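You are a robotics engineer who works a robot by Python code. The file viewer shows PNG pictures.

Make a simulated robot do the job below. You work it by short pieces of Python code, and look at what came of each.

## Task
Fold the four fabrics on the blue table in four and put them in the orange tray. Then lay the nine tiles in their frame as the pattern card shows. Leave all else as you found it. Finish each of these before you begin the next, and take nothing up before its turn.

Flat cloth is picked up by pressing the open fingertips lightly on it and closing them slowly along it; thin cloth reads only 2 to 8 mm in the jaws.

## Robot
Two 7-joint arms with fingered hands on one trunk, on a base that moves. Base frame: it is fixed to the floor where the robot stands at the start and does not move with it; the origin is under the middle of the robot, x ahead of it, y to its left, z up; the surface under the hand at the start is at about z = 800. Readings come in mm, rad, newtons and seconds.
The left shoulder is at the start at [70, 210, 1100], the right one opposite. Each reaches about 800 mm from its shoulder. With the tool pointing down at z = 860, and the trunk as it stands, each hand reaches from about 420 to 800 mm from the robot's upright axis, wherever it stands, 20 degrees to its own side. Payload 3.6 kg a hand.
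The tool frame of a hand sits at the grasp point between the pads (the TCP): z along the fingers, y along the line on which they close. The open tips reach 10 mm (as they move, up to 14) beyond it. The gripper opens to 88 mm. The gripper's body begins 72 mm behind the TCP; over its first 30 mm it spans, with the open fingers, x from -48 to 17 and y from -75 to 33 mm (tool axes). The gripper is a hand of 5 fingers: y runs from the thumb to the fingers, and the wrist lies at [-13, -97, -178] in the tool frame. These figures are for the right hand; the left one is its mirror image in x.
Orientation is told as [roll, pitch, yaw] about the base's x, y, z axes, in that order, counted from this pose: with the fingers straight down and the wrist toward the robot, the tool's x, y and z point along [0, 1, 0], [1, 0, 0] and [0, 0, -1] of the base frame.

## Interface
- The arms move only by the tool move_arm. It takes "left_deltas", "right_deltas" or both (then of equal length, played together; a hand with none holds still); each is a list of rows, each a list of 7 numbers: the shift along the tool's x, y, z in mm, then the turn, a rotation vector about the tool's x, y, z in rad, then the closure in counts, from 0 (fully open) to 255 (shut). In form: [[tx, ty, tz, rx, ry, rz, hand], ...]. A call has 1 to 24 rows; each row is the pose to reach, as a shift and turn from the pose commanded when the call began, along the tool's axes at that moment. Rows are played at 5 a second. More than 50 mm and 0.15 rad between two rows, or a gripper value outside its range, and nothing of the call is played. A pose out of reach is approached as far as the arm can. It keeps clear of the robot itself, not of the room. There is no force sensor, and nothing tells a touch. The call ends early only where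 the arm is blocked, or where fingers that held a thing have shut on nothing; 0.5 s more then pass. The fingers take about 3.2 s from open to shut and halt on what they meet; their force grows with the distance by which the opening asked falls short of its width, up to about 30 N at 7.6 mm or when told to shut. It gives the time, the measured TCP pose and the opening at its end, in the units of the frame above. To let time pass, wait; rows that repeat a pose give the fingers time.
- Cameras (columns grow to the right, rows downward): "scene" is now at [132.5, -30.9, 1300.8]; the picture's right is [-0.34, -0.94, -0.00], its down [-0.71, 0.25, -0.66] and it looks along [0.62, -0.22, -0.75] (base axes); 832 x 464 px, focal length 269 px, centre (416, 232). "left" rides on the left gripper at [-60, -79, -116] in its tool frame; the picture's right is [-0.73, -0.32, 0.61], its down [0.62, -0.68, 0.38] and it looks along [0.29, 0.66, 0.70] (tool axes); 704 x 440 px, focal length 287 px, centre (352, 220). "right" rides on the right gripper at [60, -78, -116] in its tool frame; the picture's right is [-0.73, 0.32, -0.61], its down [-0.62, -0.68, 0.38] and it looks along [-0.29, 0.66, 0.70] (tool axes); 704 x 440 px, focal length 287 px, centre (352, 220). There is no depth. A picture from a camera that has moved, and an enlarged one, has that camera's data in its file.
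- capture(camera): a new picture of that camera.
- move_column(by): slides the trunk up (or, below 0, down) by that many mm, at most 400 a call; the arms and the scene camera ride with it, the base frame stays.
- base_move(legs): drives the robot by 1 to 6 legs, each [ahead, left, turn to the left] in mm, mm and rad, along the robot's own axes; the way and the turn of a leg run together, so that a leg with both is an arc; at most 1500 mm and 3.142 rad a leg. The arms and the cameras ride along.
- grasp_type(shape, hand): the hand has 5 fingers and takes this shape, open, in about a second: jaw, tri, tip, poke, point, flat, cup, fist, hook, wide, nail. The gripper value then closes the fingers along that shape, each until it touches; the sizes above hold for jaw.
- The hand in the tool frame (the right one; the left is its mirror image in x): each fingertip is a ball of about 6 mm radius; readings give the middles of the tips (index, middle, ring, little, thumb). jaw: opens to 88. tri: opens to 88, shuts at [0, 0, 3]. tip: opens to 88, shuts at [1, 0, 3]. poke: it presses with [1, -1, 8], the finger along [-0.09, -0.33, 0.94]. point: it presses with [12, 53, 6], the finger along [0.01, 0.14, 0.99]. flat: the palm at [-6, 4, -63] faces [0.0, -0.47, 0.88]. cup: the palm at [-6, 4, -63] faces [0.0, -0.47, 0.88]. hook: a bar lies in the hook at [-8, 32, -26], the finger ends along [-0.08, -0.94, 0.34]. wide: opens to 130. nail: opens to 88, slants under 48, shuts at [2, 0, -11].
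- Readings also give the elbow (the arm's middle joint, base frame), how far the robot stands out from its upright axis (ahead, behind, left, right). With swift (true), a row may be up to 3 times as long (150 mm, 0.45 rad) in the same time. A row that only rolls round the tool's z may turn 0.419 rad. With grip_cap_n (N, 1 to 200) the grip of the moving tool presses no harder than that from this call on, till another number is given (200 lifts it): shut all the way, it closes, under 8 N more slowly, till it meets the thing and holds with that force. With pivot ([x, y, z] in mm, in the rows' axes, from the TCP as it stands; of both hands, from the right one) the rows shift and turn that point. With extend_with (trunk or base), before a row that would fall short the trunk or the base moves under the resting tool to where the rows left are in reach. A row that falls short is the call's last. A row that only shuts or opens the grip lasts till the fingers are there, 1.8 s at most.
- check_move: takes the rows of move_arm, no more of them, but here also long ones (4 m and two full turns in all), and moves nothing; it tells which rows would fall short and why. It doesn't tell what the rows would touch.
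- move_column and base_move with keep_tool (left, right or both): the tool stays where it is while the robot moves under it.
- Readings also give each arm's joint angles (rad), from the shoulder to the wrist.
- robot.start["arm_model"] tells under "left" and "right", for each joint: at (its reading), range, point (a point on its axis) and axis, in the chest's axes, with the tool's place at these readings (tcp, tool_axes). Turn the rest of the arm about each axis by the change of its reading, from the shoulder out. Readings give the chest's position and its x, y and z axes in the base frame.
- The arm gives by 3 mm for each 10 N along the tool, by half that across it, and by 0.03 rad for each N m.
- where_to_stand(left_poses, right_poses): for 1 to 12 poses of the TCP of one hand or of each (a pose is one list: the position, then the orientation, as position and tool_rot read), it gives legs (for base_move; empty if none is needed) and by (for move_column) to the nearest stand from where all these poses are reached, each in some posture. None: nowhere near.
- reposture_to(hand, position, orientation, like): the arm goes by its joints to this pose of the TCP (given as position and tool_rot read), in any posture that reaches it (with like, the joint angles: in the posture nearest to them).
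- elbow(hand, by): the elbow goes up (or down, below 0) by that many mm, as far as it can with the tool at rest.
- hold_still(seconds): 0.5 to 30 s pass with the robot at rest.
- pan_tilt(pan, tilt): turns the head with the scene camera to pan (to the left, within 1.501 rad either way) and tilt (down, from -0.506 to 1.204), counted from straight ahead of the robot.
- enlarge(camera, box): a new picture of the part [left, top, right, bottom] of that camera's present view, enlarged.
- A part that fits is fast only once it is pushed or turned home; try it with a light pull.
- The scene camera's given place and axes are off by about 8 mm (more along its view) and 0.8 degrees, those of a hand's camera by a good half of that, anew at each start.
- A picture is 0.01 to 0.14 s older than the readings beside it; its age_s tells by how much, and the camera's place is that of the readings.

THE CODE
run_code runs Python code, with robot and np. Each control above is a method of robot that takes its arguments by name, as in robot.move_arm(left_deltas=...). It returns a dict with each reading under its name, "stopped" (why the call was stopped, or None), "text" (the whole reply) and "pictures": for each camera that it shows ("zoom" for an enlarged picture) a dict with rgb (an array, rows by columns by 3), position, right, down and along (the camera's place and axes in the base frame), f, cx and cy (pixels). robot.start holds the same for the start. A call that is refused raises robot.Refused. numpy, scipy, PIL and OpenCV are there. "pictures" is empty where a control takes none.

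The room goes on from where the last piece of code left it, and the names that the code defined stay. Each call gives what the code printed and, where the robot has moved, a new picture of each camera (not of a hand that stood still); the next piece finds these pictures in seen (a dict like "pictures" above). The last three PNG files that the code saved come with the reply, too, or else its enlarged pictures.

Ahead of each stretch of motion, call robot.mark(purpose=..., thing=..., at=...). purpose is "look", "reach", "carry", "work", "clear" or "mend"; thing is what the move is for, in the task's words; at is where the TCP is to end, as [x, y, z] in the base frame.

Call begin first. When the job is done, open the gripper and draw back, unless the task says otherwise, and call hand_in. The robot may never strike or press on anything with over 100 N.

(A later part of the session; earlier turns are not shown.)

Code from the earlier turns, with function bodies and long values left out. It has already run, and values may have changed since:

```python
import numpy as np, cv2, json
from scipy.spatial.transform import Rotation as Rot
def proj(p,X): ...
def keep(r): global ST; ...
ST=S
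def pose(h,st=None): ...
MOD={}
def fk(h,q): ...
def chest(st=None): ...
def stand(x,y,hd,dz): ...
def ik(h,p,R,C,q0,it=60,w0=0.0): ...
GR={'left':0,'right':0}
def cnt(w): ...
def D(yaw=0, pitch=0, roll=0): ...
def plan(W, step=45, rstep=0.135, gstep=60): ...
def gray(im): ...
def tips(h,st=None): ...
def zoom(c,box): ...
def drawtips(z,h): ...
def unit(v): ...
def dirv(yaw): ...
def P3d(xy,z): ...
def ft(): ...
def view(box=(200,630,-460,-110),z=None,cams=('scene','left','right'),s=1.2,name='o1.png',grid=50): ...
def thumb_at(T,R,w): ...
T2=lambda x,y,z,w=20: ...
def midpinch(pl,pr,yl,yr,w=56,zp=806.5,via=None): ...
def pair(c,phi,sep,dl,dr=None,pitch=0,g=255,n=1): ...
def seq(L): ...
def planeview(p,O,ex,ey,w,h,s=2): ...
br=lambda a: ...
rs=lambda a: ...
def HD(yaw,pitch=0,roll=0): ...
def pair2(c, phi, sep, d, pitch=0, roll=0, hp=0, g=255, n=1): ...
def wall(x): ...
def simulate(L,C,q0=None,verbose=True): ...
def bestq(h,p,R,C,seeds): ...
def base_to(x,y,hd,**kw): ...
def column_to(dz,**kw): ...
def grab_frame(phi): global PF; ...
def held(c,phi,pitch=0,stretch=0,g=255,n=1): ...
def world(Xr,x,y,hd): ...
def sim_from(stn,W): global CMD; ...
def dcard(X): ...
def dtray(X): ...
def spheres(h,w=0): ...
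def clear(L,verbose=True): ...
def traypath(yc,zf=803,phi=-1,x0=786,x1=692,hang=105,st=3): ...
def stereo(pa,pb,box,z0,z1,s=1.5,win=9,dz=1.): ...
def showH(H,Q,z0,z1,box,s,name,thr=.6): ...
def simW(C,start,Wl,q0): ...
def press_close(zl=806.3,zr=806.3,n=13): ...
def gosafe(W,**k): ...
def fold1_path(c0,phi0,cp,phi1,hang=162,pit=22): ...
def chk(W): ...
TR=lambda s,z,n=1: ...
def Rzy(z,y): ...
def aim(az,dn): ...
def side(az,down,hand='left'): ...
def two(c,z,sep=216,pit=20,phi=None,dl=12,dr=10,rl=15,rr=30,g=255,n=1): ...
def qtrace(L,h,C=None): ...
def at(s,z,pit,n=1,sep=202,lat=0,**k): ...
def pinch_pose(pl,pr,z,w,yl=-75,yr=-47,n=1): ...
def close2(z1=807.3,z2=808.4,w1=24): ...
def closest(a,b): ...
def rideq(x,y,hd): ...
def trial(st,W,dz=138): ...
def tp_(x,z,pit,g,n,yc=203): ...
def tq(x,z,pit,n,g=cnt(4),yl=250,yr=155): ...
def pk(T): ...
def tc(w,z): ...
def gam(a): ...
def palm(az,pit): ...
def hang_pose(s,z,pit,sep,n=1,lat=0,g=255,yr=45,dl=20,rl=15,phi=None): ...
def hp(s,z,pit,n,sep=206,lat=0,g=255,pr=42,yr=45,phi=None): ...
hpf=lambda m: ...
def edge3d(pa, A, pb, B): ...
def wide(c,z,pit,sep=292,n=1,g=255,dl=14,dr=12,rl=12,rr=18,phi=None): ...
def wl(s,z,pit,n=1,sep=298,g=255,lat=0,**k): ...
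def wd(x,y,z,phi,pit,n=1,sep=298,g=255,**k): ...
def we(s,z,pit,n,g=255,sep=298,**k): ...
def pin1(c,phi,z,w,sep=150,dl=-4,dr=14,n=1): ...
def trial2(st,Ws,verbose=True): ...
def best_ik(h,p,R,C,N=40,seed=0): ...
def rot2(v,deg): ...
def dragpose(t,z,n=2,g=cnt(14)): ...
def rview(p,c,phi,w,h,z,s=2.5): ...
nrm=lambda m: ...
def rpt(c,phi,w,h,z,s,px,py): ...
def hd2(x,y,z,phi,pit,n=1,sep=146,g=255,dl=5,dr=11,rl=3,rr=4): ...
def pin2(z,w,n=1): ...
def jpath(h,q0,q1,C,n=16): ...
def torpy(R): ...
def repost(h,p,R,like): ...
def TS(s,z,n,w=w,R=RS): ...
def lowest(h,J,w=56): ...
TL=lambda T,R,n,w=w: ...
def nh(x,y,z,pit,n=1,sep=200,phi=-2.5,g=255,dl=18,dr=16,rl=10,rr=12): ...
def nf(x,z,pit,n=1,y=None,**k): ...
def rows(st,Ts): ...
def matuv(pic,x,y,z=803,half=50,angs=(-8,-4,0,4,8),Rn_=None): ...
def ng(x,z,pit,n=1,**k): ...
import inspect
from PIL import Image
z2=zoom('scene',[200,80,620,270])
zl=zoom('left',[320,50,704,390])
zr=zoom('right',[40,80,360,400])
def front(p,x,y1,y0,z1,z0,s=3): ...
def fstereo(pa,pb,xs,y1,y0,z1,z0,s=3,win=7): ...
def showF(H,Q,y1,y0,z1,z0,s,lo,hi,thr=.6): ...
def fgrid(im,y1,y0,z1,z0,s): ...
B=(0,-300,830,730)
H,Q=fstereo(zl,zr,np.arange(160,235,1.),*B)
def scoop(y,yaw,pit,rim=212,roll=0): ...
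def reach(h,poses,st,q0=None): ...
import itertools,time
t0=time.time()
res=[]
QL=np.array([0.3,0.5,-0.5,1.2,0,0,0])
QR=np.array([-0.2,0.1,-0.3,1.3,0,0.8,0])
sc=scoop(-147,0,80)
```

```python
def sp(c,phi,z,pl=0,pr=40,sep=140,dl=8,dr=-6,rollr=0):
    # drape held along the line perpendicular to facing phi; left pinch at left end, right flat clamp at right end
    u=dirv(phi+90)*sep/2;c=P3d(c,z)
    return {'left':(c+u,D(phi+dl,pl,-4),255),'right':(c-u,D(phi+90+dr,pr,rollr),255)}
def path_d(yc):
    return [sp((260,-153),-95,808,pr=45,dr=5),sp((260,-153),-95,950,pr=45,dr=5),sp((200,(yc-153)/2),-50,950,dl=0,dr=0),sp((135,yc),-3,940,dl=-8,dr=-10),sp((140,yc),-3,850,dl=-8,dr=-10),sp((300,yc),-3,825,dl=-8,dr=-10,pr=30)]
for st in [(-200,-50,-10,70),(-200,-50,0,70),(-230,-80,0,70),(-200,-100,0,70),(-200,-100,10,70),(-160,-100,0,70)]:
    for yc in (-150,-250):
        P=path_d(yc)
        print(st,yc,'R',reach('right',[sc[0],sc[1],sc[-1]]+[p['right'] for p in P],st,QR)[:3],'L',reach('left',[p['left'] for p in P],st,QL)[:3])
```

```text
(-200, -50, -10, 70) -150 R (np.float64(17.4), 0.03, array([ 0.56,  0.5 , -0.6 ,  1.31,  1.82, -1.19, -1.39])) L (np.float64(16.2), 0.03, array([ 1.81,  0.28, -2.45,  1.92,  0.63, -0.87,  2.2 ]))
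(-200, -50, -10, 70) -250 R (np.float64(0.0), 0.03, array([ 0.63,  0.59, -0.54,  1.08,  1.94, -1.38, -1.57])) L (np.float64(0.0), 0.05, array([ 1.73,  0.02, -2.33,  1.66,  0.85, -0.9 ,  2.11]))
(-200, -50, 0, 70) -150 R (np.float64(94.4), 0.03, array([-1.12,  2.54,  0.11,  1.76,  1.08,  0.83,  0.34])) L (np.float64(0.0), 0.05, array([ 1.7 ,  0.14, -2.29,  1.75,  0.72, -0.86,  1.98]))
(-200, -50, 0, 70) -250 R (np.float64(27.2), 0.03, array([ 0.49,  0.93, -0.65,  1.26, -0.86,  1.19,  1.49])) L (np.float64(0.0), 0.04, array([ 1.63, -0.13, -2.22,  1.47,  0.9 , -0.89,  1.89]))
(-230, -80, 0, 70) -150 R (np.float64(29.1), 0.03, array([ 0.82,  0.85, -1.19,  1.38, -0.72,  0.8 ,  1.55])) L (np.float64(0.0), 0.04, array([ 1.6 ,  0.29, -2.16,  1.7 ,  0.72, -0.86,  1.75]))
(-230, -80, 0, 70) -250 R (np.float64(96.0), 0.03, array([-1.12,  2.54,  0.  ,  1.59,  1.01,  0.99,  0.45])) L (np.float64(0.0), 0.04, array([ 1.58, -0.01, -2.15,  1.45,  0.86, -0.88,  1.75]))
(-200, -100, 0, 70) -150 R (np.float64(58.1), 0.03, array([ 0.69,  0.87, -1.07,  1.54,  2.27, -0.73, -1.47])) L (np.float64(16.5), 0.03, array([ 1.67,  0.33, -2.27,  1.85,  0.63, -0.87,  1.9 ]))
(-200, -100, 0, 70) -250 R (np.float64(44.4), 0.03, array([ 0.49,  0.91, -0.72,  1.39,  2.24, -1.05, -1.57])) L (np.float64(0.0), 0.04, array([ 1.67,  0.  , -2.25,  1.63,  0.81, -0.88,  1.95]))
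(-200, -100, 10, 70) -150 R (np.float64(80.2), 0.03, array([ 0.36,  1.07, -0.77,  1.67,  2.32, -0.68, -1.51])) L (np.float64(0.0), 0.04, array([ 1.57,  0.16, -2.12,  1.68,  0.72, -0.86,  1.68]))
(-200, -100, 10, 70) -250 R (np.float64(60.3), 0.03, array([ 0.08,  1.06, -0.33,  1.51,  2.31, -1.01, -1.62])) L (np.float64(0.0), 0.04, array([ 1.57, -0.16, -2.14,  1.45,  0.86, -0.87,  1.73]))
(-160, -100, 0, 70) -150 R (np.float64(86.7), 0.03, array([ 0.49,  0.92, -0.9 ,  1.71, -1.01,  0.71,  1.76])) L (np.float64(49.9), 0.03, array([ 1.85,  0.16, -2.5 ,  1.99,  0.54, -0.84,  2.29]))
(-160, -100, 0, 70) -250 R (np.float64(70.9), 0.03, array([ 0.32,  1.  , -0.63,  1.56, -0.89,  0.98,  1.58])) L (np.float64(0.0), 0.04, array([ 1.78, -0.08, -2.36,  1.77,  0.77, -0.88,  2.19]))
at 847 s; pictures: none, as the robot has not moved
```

```python
def ikm(h,p,R,C,q0,it=40):
    # ik with null-space push away from joint limits
    m=MOD[h];pc=C[1].T@(np.array(p)-C[0]);Rc=C[1].T@R;q=np.array(q0,float);lo=m['rng'][:,0];hi=m['rng'][:,1]
    for k in range(it):
        t,Rt,pts,axs=fk(h,q);e=np.r_[(pc-t)/300,Rot.from_matrix(Rc@Rt.T).as_rotvec()]
        J=np.vstack([np.cross(axs,t-pts).T/300,axs.T]);Jp=J.T@np.linalg.inv(J@J.T+1e-3*np.eye(6))
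        g=1/np.maximum(q-lo,.05)**2-1/np.maximum(hi-q,.05)**2;g=(np.eye(7)-Jp@J)@g*0.03
        n=np.abs(g).max();g=g*min(1,.08/max(n,1e-9))*(k<it-8)
        dq=Jp@e+g;n=np.abs(dq).max()
        if n>.3:dq*=.3/n
        q=np.clip(q+dq,lo+.02,hi-.02)
    t,Rt,pts,axs=fk(h,q);err=np.linalg.norm(pc-t)+300*np.linalg.norm(Rot.from_matrix(Rc@Rt.T).as_rotvec())
    return q,err,(C[1]@pts.T).T+C[0]
SEEDS=[np.array(s) for s in ([0.3,0.5,-0.5,1.2,0,0,0],[1,0.6,-1.4,1.4,1.3,-0.7,-0.3],[0.5,1,-0.8,1.5,-0.8,0.6,1.0],[-0.2,0.1,-0.3,1.3,0,0.8,0])]
def best(h,p,R,st):
    C=stand(st[0],st[1],np.radians(st[2]),st[3]);m=MOD[h]['rng'];o=[]
    for s in SEEDS:
        q,e,pts=ikm(h,p,R,C,s);o.append((e>2,-np.minimum(q-m[:,0],m[:,1]-q).min() if e<=2 else e,q))
    o.sort(key=lambda a:a[:2]);a=o[0]
    return (round(float(-a[1]),2) if not a[0] else -round(float(a[1])),a[2].round(2))
for st in [(-200,-50,-10,70),(-200,-50,0,70),(-200,-100,0,70),(-200,-100,15,70),(-160,-200,25,70),(-160,-200,25,150)]:
    for yc in (-150,-250):
        P=path_d(yc)
        print(st,yc,'R',[best('right',*p['right'][:2],st)[0] for p in P],'L',[best('left',*p['left'][:2],st)[0] for p in P],best('right',*P[4]['right'][:2],st)[1])
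```

```text
(-200, -50, -10, 70) -150 R [0.47, 0.04, -35, 0.37, 0.59, 0.63] L [0.6, 0.51, 0.4, -29, 0.11, 0.31] [ 0.84  1.16 -1.55  1.92 -0.25  0.64  1.06]
(-200, -50, -10, 70) -250 R [0.47, 0.04, 0.04, 0.47, 0.45, 0.35] L [0.6, 0.51, 0.5, 0.27, 0.18, 0.32] [ 0.8   1.27 -1.46  1.71 -0.22  0.96  1.02]
(-200, -50, 0, 70) -150 R [0.39, -54, -104, 0.27, 0.5, 0.7] L [0.46, 0.52, 0.56, 0.11, 0.21, 0.36] [ 0.54  1.38 -1.34  2.01 -0.07  0.62  0.84]
(-200, -50, 0, 70) -250 R [0.39, -54, -37, 0.46, 0.45, 0.41] L [0.46, 0.52, 0.56, 0.21, 0.14, 0.33] [ 0.46  1.49 -1.26  1.79 -0.02  0.96  0.8 ]
(-200, -100, 0, 70) -150 R [0.46, 0.04, -139, 0.19, 0.43, 0.84] L [0.61, 0.58, 0.47, -30, 0.12, 0.37] [ 0.63  1.28 -1.43  2.08 -0.08  0.45  0.85]
(-200, -100, 0, 70) -250 R [0.46, 0.04, -104, 0.38, 0.6, 0.56] L [0.61, 0.58, 0.56, 0.25, 0.21, 0.35] [ 0.49  1.45 -1.29  1.91 -0.04  0.79  0.82]
(-200, -100, 15, 70) -150 R [0.37, -82, -208, 0.09, 0.34, 0.79] L [0.09, 0.24, 0.61, 0.17, 0.24, 0.43] [ 0.44  1.57 -1.49  2.17  0.54  0.58  0.18]
(-200, -100, 15, 70) -250 R [0.37, -82, -140, 0.32, 0.46, 0.59] L [0.09, 0.24, 0.5, 0.18, 0.15, 0.26] [ 0.07  1.73 -1.25  1.97  0.49  0.95  0.25]
(-160, -200, 25, 70) -150 R [0.41, 0.06, -293, -131, 0.13, 0.49] L [0.25, 0.34, 0.62, -5, 0.15, 0.5] [-0.97  1.09 -0.1   2.39  0.12  0.21  0.33]
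(-160, -200, 25, 70) -250 R [0.41, 0.06, -182, -13, 0.26, 0.58] L [0.25, 0.34, 0.62, 0.17, 0.22, 0.39] [ 0.05  1.71 -1.49  2.26  0.86  0.85 -0.31]
(-160, -200, 25, 150) -150 R [0.39, 0.27, -46, 0.09, 0.41, 0.74] L [0.02, 0.31, 0.64, 0.12, 0.26, 0.56] [-0.69  1.   -0.43  2.1   0.11  0.34  0.26]
(-160, -200, 25, 150) -250 R [0.39, 0.27, -30, 0.22, 0.53, 0.83] L [0.02, 0.31, 0.62, 0.22, 0.18, 0.4] [-0.23  1.45 -1.2   1.99  0.78  0.85 -0.27]
at 847 s; pictures: none, as the robot has not moved
```

```python
for st in [(-290,-100,0,200),(-290,-100,10,200),(-290,-150,10,200),(-250,-150,10,200),(-250,-100,0,200),(-290,-100,0,140),(-290,-50,-5,200)]:
    for yc in (-150,-220):
        P=path_d(yc)
        print(st,yc,'R',[best('right',*p['right'][:2],st)[0] for p in P],'L',[best('left',*p['left'][:2],st)[0] for p in P],best('right',*P[4]['right'][:2],st)[1])
for st in [(-287,-144,-3,80),(-287,-100,-8,80),(-260,-80,-10,80),(-240,-60,-10,80),(-220,-50,-12,80)]:
    print(st,[best('right',*p[:2],st)[0] for p in (sc[0],sc[1],sc[-1])],best('left',np.array([328,-159,803.]),D(-85,.3,-4),st))
```

```text
(-290, -100, 0, 200) -150 R [0.58, 0.59, 0.45, 0.81, 0.65, -17] L [-83, -20, 0.67, 0.26, 0.29, 0.65] [ 0.62  0.84 -1.43  1.34 -0.1   0.76  0.8 ]
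(-290, -100, 0, 200) -220 R [0.58, 0.59, 0.47, 0.61, 0.46, -31] L [-83, -20, 0.66, 0.26, 0.26, 0.43] [ 0.6   0.91 -1.39  1.22 -0.12  0.95  0.8 ]
(-290, -100, 10, 200) -150 R [0.6, 0.49, 0.37, 0.71, 0.67, 0.38] L [-120, -59, 0.59, 0.31, 0.34, 0.35] [ 0.4   1.02 -1.26  1.45  0.03  0.75  0.66]
(-290, -100, 10, 200) -220 R [0.6, 0.49, 0.39, 0.6, 0.47, -7] L [-120, -59, 0.49, 0.29, 0.3, 0.03] [ 0.34  1.09 -1.2   1.32  0.01  0.94  0.68]
(-290, -150, 10, 200) -150 R [0.53, 0.54, 0.36, 0.66, 0.8, 0.52] L [-112, -48, 0.67, 0.33, 0.4, 0.5] [ 0.44  0.95 -1.31  1.5   0.05  0.62  0.64]
(-290, -150, 10, 200) -220 R [0.53, 0.54, 0.37, 0.74, 0.61, 0.31] L [-112, -48, 0.63, 0.3, 0.33, 0.28] [ 0.38  1.05 -1.24  1.42  0.02  0.8   0.67]
(-250, -150, 10, 200) -150 R [0.51, 0.51, 0.28, 0.55, 0.85, 0.69] L [-70, -3, 0.67, 0.26, 0.32, 0.62] [ 0.33  1.   -1.27  1.62  0.09  0.57  0.54]
(-250, -150, 10, 200) -220 R [0.51, 0.51, 0.28, 0.63, 0.66, 0.51] L [-70, -3, 0.66, 0.25, 0.25, 0.43] [ 0.26  1.11 -1.2   1.54  0.06  0.75  0.57]
(-250, -100, 0, 200) -150 R [0.6, 0.51, 0.35, 0.68, 0.72, 0.46] L [-44, 0.45, 0.64, 0.19, 0.24, 0.59] [ 0.54  0.92 -1.42  1.48 -0.08  0.7   0.73]
(-250, -100, 0, 200) -220 R [0.6, 0.51, 0.37, 0.65, 0.52, 0.2] L [-44, 0.45, 0.63, 0.21, 0.23, 0.53] [ 0.5   1.   -1.36  1.37 -0.1   0.89  0.74]
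(-290, -100, 0, 140) -150 R [0.61, 0.41, 0.27, 0.64, 0.76, 0.45] L [-52, 0.16, 0.63, 0.28, 0.26, 0.58] [ 0.72  0.98 -1.48  1.58 -0.1   0.65  0.89]
(-290, -100, 0, 140) -220 R [0.61, 0.41, 0.29, 0.66, 0.56, 0.22] L [-52, 0.16, 0.62, 0.29, 0.26, 0.53] [ 0.68  1.07 -1.41  1.48 -0.12  0.85  0.9 ]
(-290, -50, -5, 200) -150 R [0.49, 0.58, 0.52, 0.65, 0.5, -40] L [-81, -17, 0.65, 0.23, 0.24, 0.63] [ 0.69  0.79 -1.47  1.2  -0.16  0.92  0.85]
(-290, -50, -5, 200) -220 R [0.49, 0.58, 0.55, 0.44, 0.29, -60] L [-81, -17, 0.64, 0.25, 0.24, 0.4] [ 0.71  0.83 -1.48  1.02 -0.13  1.13  0.83]
(-287, -144, -3, 80) [0.24, 0.21, 0.36] (0.44, array([ 1.28,  0.07, -1.83,  0.49, -0.75,  0.98,  1.82]))
(-287, -100, -8, 80) [0.29, 0.26, 0.42] (0.54, array([ 1.31,  0.15, -1.87,  0.63, -0.75,  0.87,  1.93]))
(-260, -80, -10, 80) [0.32, 0.31, 0.45] (0.62, array([ 1.25,  0.29, -1.7 ,  0.92, -1.09,  0.8 ,  2.19]))
(-240, -60, -10, 80) [0.34, 0.34, 0.47] (0.67, array([ 1.26,  0.29, -1.72,  1.02, -1.15,  0.74,  2.31]))
(-220, -50, -12, 80) [0.34, 0.36, 0.48] (0.62, array([ 1.14,  0.37, -1.51,  1.18,  1.68, -0.8 , -0.65]))
at 847 s; pictures: none, as the robot has not moved
```

```python
st=(-240,-100,-3,80)
print([best('right',*p[:2],st)[0] for p in (sc[0],sc[1],sc[-1])],best('left',np.array([328,-159,803.]),D(-88,.3,-4),st),best('left',*pose('left'),st),best('right',*pose('right'),st))
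st2=(-240,-100,-3,215);P=path_d(-170)
print([best('right',*p['right'][:2],st2)[0] for p in P],'L',[best('left',*p['left'][:2],st2)[0] for p in P])
robot.mark(purpose='reach',thing='red fabric, middle of its loose edges',at=[186,-147,805])
r=keep(robot.grasp_type(shape='jaw',hand='left'));GR['left']=0
column_to(80,keep_tool='both')
base_to(-240,-100,-3,keep_tool='both')
print(pose('left')[0],pose('right')[0],ST['left_joint angles'],ST['right_joint angles'])
```

```text
[0.29, 0.31, 0.41] (0.55, array([ 1.25,  0.16, -1.71,  0.86, -1.05,  0.86,  2.09])) (0.61, array([-0.46,  0.21, -0.37,  1.9 ,  0.27,  0.27, -0.44])) (0.47, array([-0.67,  0.19, -0.15,  2.04, -0.2 ,  0.33,  0.12]))
[0.58, 0.57, 0.41, 0.75, 0.64, 0.31] L [-33, 0.56, 0.63, 0.15, 0.28, 0.56]
chest [-289.0, -143.6, 1182.8] None
base [-246.9, -97.6, -0.05] stands [450.0, 270.0, 310.0, 330.0] None
[174.3 -48.5 808.6] [ 125.6 -253.   824.3] [-0.454, 0.159, -0.332, 1.885, 0.066, 0.264, -0.262] [-0.637, 0.209, -0.169, 2.021, -0.115, 0.325, 0.037]
at 853 s; pictures: scene
```

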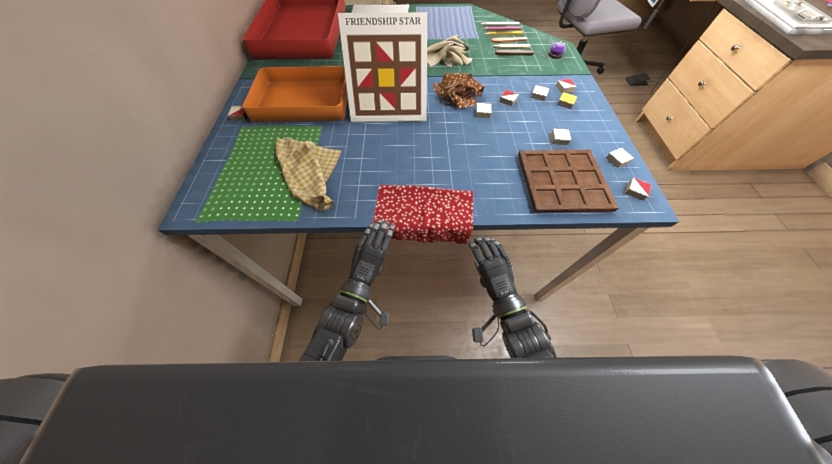

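```python
sc=scoop(-147,0,80)
W={'left':[((165,0,870),D(-35,40,-6),0),((250,-70,900),D(-65,12,-4),cnt(70)),((322,-150,880),D(-88,0.3,-4),cnt(60))],
   'right':[((130,-230,800),D(12,70,4),cnt(60)),((145,-180,778),D(4,78,0),cnt(88)),sc[0]]}
L=plan(W);clear(L);simulate(L,chest());print(chk(W),len(L['left']))
```

```text
{'left': {'card': 260, 'tray': 319, 'wall': 311}, 'right': {'card': 407, 'tray': 476, 'wall': 563}, 'hands': 117}
left err 0.0 margin 0.18 wall 108 q [ 1.07  0.2  -1.06  1.06  1.47 -1.24 -0.83] elbow end [ 115.  132. 1050.]
right err 0.0 margin 0.15 wall 593 q [-0.24 -0.26 -0.18  1.16 -0.08  1.08 -0.25] elbow end [-223. -226.  889.]
every row is in reach 14
at 853 s; pictures: scene
```

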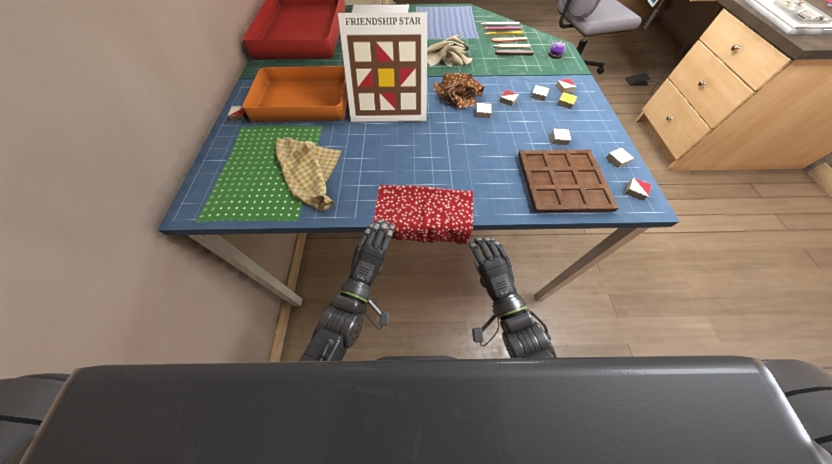

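```python
r=gosafe(W);ft();print(tips('right').round())
```

```text
["left joints allow a turn about the tool's z of: [0.349, -2.618]", "right joints allow a turn about the tool's z of: [0.175, -3.142]"]
 left p=[ 322.5 -150.1  879.8] err=[ 0.5 -0.1 -0.2] rerr=[ 0.03 -0.41  0.29] w=61.6 elb=[115.0, 131.0, 1047.0] q=[ 1.06  0.21 -1.03  1.08  1.45 -1.26 -0.82]
 right p=[ 188.4 -144.4  771.7] err=[ 0.6   0.51 -0.06] rerr=[ 0.07 -0.11  0.02] w=88.0 elb=[-213.0, -273.0, 879.0] q=[-0.19 -0.08 -0.47  1.17  0.31  1.1  -0.48]
 t 856.3 chest [-239.3, -98.6, 1182.7] stands [640.0, 270.0, 330.0, 270.0] stopped: None
left [[-4.9, 40.5, 3.3], [9.4, 35.8, 3.0], [22.4, 37.3, 0.5], [36.3, 38.0, -11.2], [0.6, -36.4, 2.3]] z [877.1 876.3 877.8 888.4 877.3]
right [[4.4, 49.8, 2.1], [-10.0, 50.4, 3.5], [-23.8, 50.8, 0.8], [-36.5, 48.2, -15.9], [-0.1, -50.0, 1.3]] z [820.4 820.7 821.6 821.9 722.2]
[[ 199. -140.  820.]
 [ 201. -154.  821.]
 [ 198. -168.  822.]
 [ 181. -181.  822.]
 [ 181. -144.  722.]]
at 856 s; pictures: scene, right, left
```

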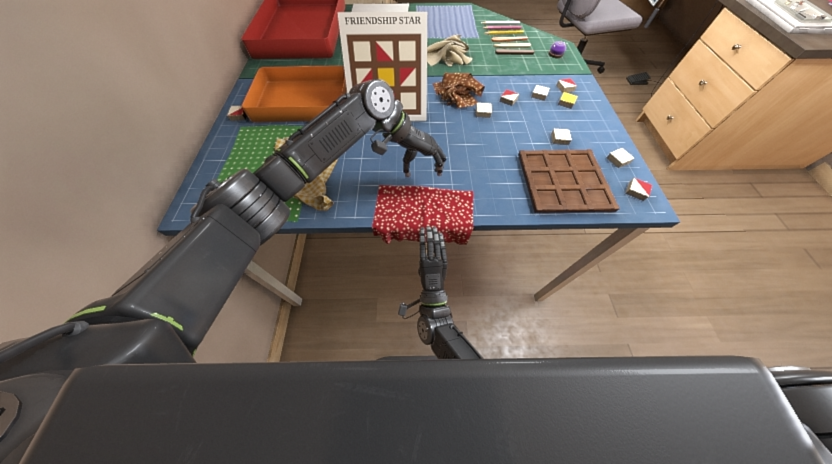

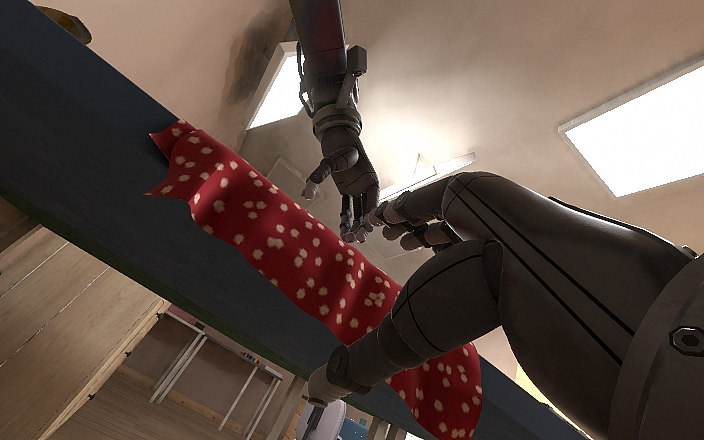

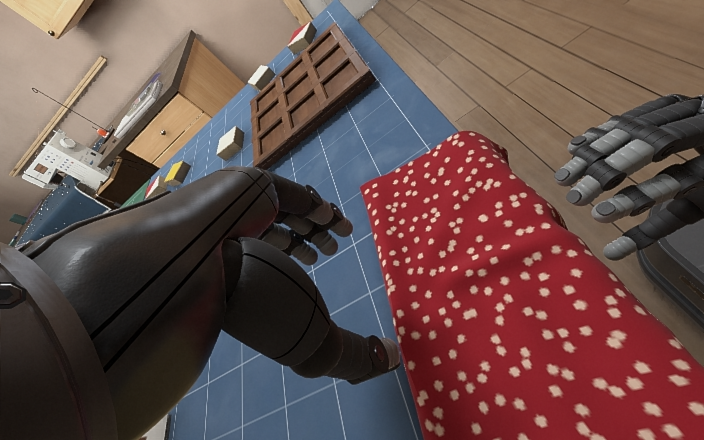

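```python
robot.mark(purpose='reach',thing='red fabric, middle of its loose edges',at=[186,-147,805])
W={'right':[(*sc[1],4),(*sc[2],2),(*sc[3],2),(*sc[4],2)]}
print(chk(W))
r=gosafe(W);print(tips('right').round())
z=zoom('right',[130,100,530,440]);Image.fromarray(z['rgb']).save('z1.png')
```

```text
every row is in reach
["right joints allow a turn about the tool's z of: [0.524, -3.142]"]
 right p=[ 208.9 -146.2  797.1] err=[0.93 0.31 0.1 ] rerr=[0.19 0.   0.02] w=55.9 elb=[-199.0, -299.0, 876.0] q=[-0.13  0.01 -0.6   1.28  0.53  1.04 -0.62]
 t 858.9 chest [-239.3, -98.4, 1183.1] stands [630.0, 270.0, 330.0, 280.0] stopped: None
[[ 219. -141.  829.]
 [ 218. -155.  830.]
 [ 214. -169.  831.]
 [ 204. -182.  834.]
 [ 206. -147.  764.]]
at 859 s; pictures: scene, right, z1.png
```

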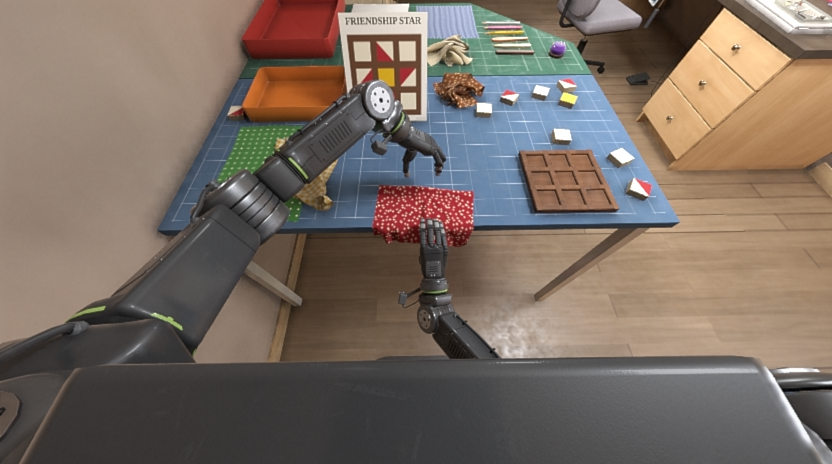

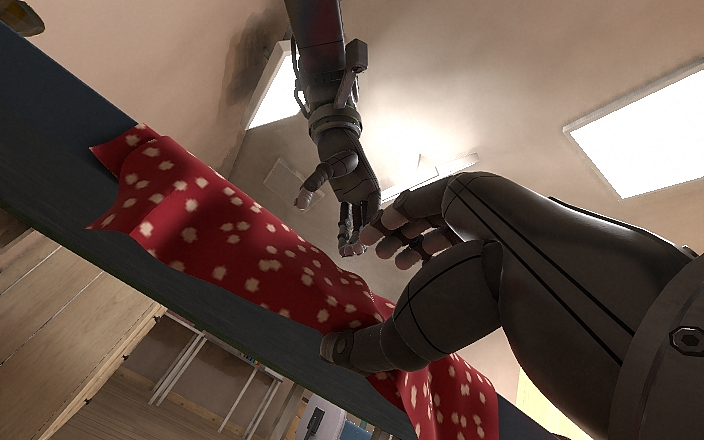

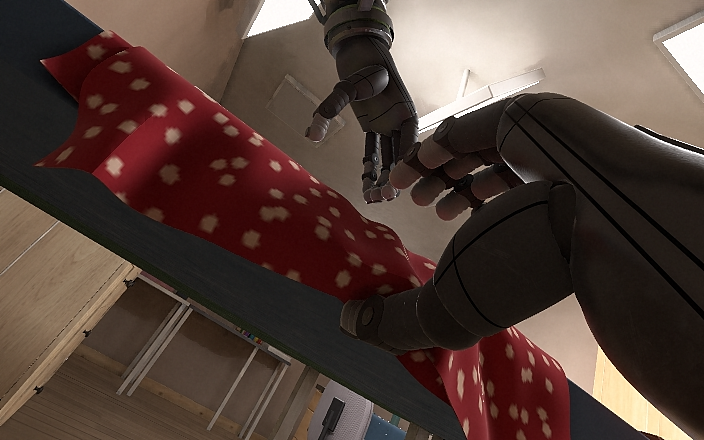

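```python
z=zoom('right',[270,250,450,410]);Image.fromarray(gam(z['rgb'],.55) if 'gam' in globals() else z['rgb']).save('z1.png')
z2=zoom('left',[440,110,704,330]);Image.fromarray(z2['rgb']).save('z2.png')
z3=zoom('scene',[390,200,480,260]);Image.fromarray(z3['rgb']).save('z3.png')
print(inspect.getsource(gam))
```

```text
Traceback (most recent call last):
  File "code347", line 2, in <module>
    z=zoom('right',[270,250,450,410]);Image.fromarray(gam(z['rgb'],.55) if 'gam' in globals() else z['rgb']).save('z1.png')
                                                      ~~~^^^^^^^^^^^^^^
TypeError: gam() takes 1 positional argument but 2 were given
at 859 s; pictures: 1216_zoom.png
```

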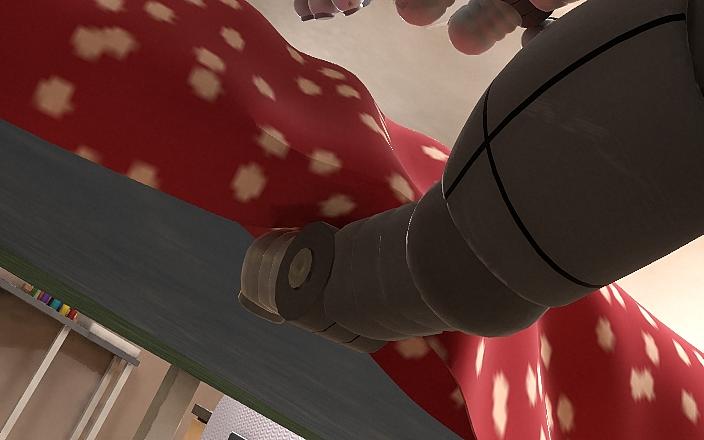

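```python
z2=zoom('left',[440,110,704,330]);Image.fromarray(z2['rgb']).save('z2.png')
z3=zoom('scene',[380,195,490,260]);Image.fromarray(z3['rgb']).save('z3.png')
```

```text
at 859 s; pictures: z2.png, z3.png
```

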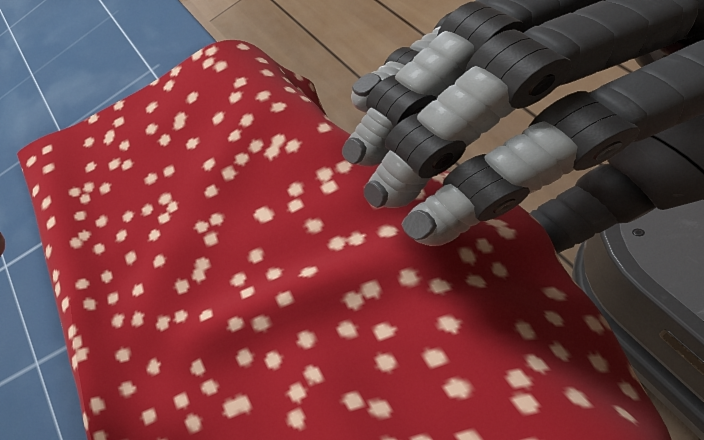

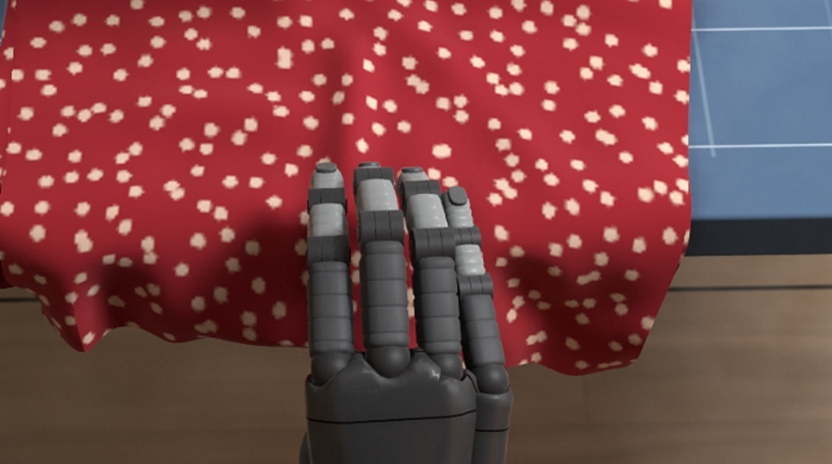

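```python
def th(dx,z,w,pit,n=1,y=-147,yaw=0,rim=212,roll=0):
    R=D(yaw,pit,roll);return (thumb_at(np.array([rim,y,z])+dirv(-4)*dx,R,w),R,cnt(w),n)
W={'right':[th(-14,748,76,85,4),th(-16,720,88,95,5)]}
W2={'right':W['right']+[th(24,718,88,95,4),th(-7,763,56,92),th(-26,794,28,80)]}
print(chk(W2));simulate(plan(W2),chest())
if 'every row' in chk(W2):
    robot.mark(purpose='mend',thing='red fabric, middle of its loose edges',at=[186,-147,805])
    r=gosafe(W);print(tips('right').round())
    z=zoom('right',[200,200,500,440]);Image.fromarray(z['rgb']).save('z1.png')
```

```text
right hand would fall short: row 8, 9, 10, 11, 12, 13 (row 8: joint 6 at its end (1 is at the shoulder); short by 3.0 mm and 0.035 rad; another postur
right err 54.8 margin 0.03 wall 593 q [-0.31 -0.14 -0.36  1.41  0.15  0.93 -0.41] elbow end [-245. -255.  887.]
at 859 s; pictures: scene
```

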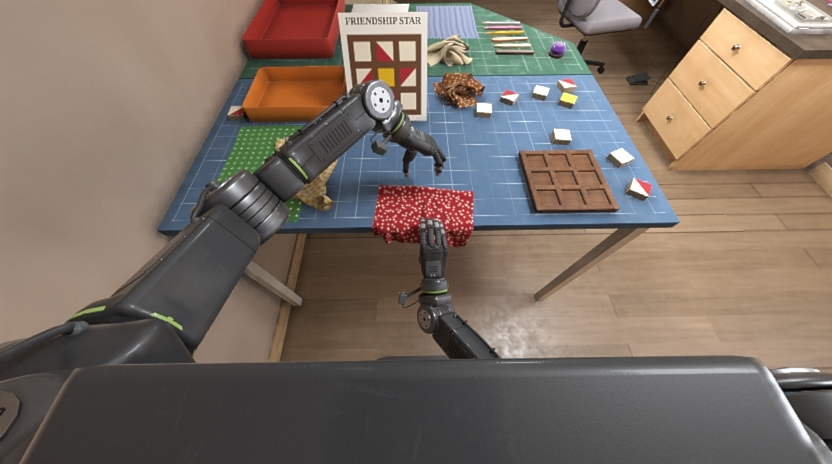

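```python
st=(-246.9,-97.6,-2.9,36)
print([best('right',*p[:2],st)[0] for p in W2['right']],best('left',np.array([328,-159,803.]),D(-88,.3,-4),st))
robot.mark(purpose='mend',thing='red fabric, middle of its loose edges',at=[186,-147,805])
column_to(36,keep_tool='right')
print(chk(W2))
if 'every row' in chk(W2):
    r=gosafe(W);print(tips('right').round())
    z=zoom('right',[200,200,500,440]);Image.fromarray(gam(z['rgb'])).save('z1.png')
```

```text
[0.38, 0.08, 0.07, 0.25, 0.51] (0.53, array([ 1.36,  0.18, -1.76,  0.92, -1.  ,  0.88,  2.15]))
chest [-239.5, -98.5, 1135.9] None
every row is in reach
["right joints allow a turn about the tool's z of: [0.175, -4.538]"]
 right p=[ 188.7 -145.8  769.8] err=[0.01 0.08 0.25] rerr=[-0.32  0.06 -0.07] w=82.3 elb=[-175.0, -297.0, 829.0] q=[-0.05  0.01 -0.65  1.09  0.41  1.38 -0.53]
 t 863.0 chest [-239.1, -98.4, 1136.0] stands [640.0, 270.0, 330.0, 280.0] stopped: None
[[ 187. -140.  818.]
 [ 188. -156.  819.]
 [ 184. -169.  820.]
 [ 169. -181.  815.]
 [ 194. -145.  720.]]
at 863 s; pictures: scene, right, left, z1.png
```

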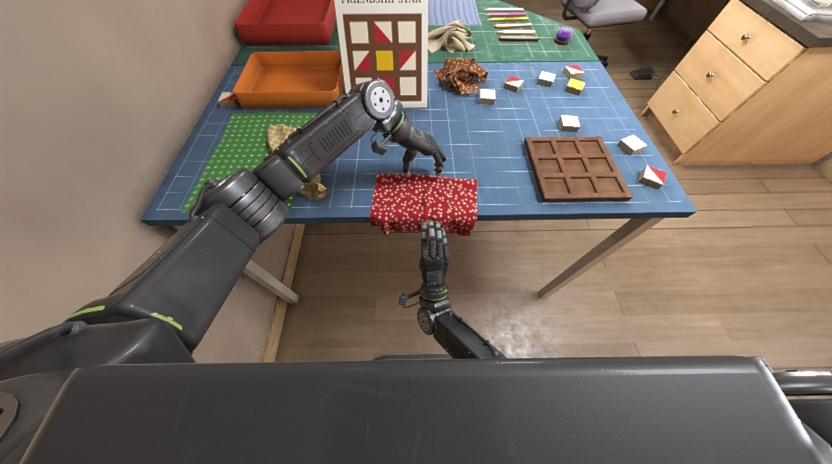

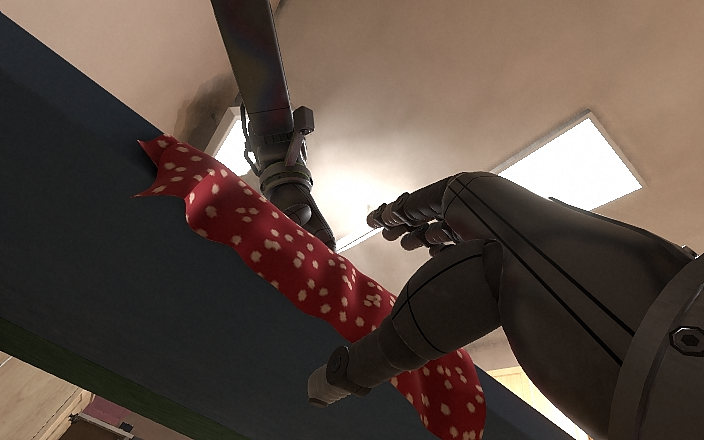

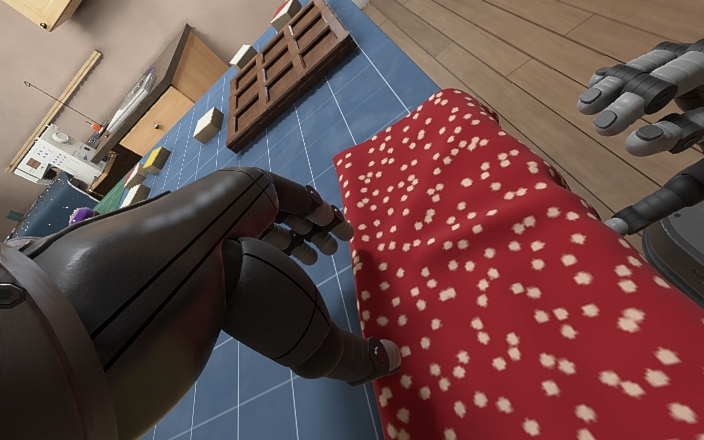

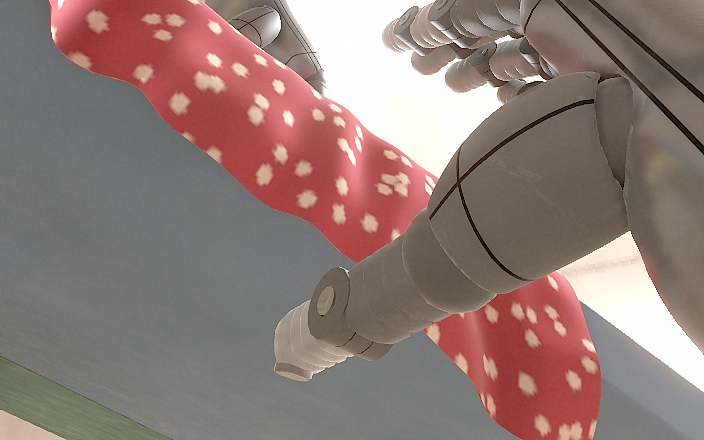

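```python
robot.mark(purpose='reach',thing='red fabric, middle of its loose edges',at=[186,-147,805])
r=gosafe({'right':[th(26,719,88,95,4)]});print(tips('right').round())
z=zoom('right',[250,200,500,420]);Image.fromarray(gam(z['rgb'])).save('z1.png')
```

```text
["right joints allow a turn about the tool's z of: [0.0, -4.363]"]
 right p=[ 230.8 -148.4  768.5] err=[ 0.21  0.41 -0.05] rerr=[-0.2   0.12 -0.08] w=82.3 elb=[-137.0, -287.0, 833.0] q=[ 0.07 -0.04 -0.63  0.95  0.43  1.39 -0.49]
 t 864.4 chest [-239.2, -98.4, 1136.0] stands [640.0, 270.0, 330.0, 270.0] stopped: None
[[ 229. -143.  817.]
 [ 230. -159.  818.]
 [ 226. -172.  819.]
 [ 212. -183.  814.]
 [ 236. -148.  719.]]
at 864 s; pictures: scene, right, z1.png
```

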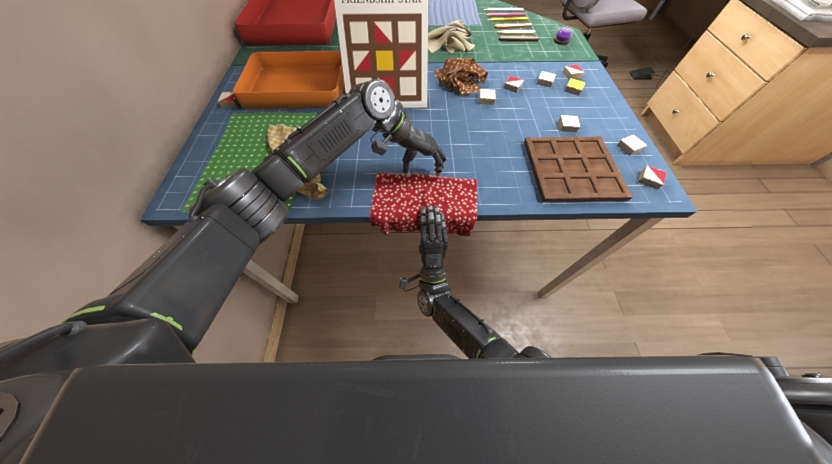

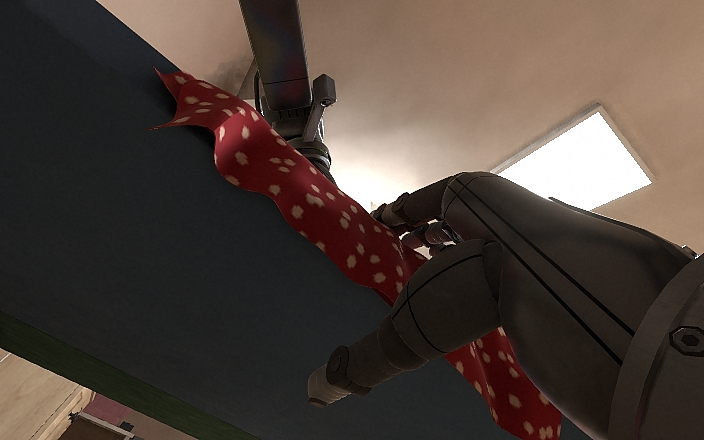

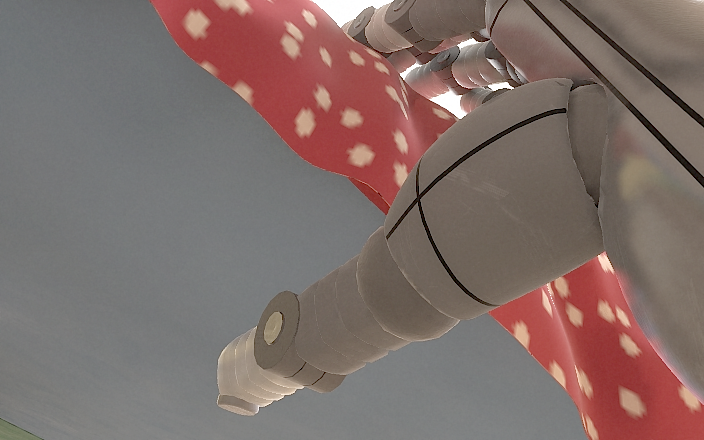

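```python
W={'right':[th(22,732,84,95,2),th(14,745,76,95,2),th(7,756,68,95,2),th(-5,764,60,93,2),th(-14,776,50,90,2),th(-20,790,36,86,3)]}
print(chk(W))
r=gosafe(W);print(tips('right').round())
z=zoom('right',[230,180,480,400]);Image.fromarray(gam(z['rgb'])).save('z1.png')
z2=zoom('left',[440,60,704,330]);Image.fromarray(z2['rgb']).save('z2.png')
```

```text
every row is in reach
["right joints allow a turn about the tool's z of: [0.698, -2.967]"]
 right p=[ 191.2 -145.3  814.2] err=[0.47 0.3  0.05] rerr=[-0.41 -0.01 -0.26] w=34.8 elb=[-224.0, -308.0, 831.0] q=[-0.21  0.05 -0.6   1.52  0.48  1.   -0.67]
 t 867.6 chest [-239.5, -98.5, 1136.0] stands [640.0, 270.0, 330.0, 280.0] stopped: None
[[ 196. -140.  837.]
 [ 196. -153.  838.]
 [ 193. -168.  838.]
 [ 183. -182.  841.]
 [ 192. -146.  791.]]
at 868 s; pictures: scene, right, z1.png, z2.png
```

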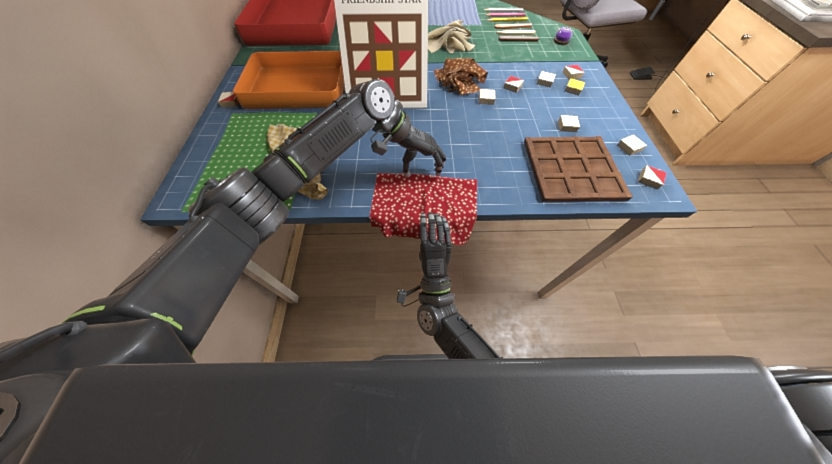

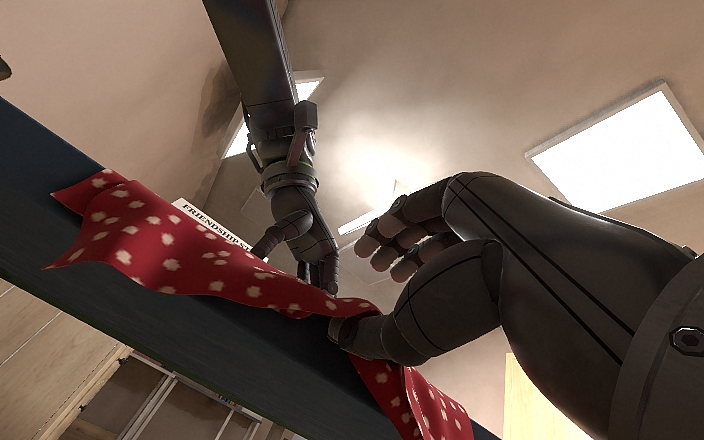

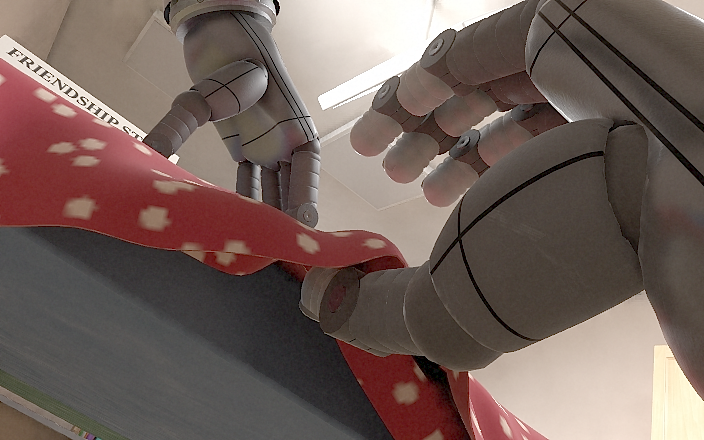

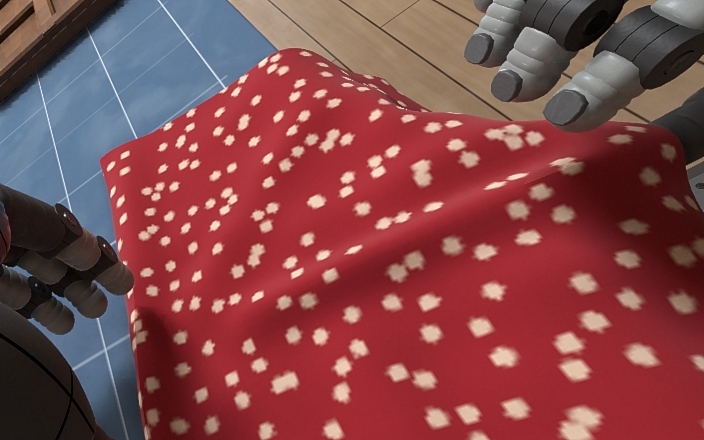

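```python
z=zoom('right',[290,280,410,370]);Image.fromarray(gam(z['rgb'])).save('z1.png')
print(proj(z,tips('right')[4]),proj(z,[[212,-147,800],[212,-147,772],[214,-110,800],[214,-110,772]]))
```

```text
[339.77 219.81] [[ 274.15  164.62]
 [ 162.87  411.41]
 [  10.39  -18.85]
 [-142.53  221.  ]]
at 868 s; pictures: z1.png
```

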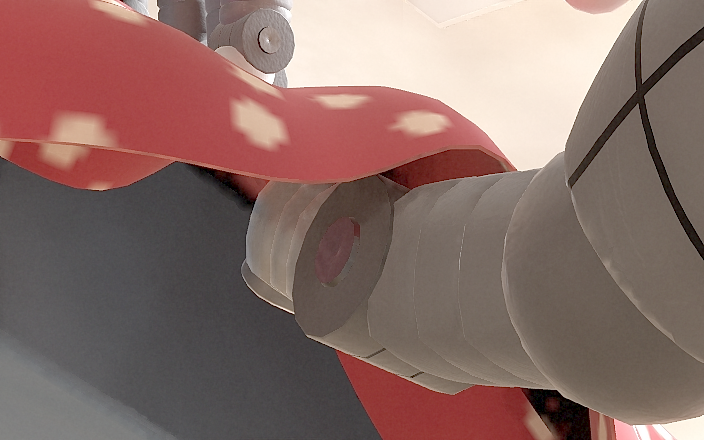

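```python
W={'right':[th(-18,796,18,84,4),(*th(-18,799,0,82)[:2],255,5)]}
r=gosafe(W);print(tips('right').round())
z=zoom('right',[260,200,440,370]);Image.fromarray(gam(z['rgb'])).save('z1.png')
o=view((150,420,-340,20),cams=('scene','left'),s=2)
```

```text
["right joints allow a turn about the tool's z of: [0.524, -2.967]"]
 right p=[ 192.2 -145.5  805.5] err=[0.29 0.24 0.14] rerr=[-0.22  0.11 -0.07] w=0.0 elb=[-231.0, -308.0, 831.0] q=[-0.23  0.05 -0.6   1.55  0.53  0.93 -0.71]
 t 870.4 chest [-239.6, -98.4, 1135.1] stands [640.0, 270.0, 330.0, 280.0] stopped: None
[[ 197. -140.  810.]
 [ 198. -155.  808.]
 [ 193. -169.  804.]
 [ 182. -181.  807.]
 [ 195. -145.  798.]]
at 871 s; pictures: scene, right, z1.png, o1.png
```

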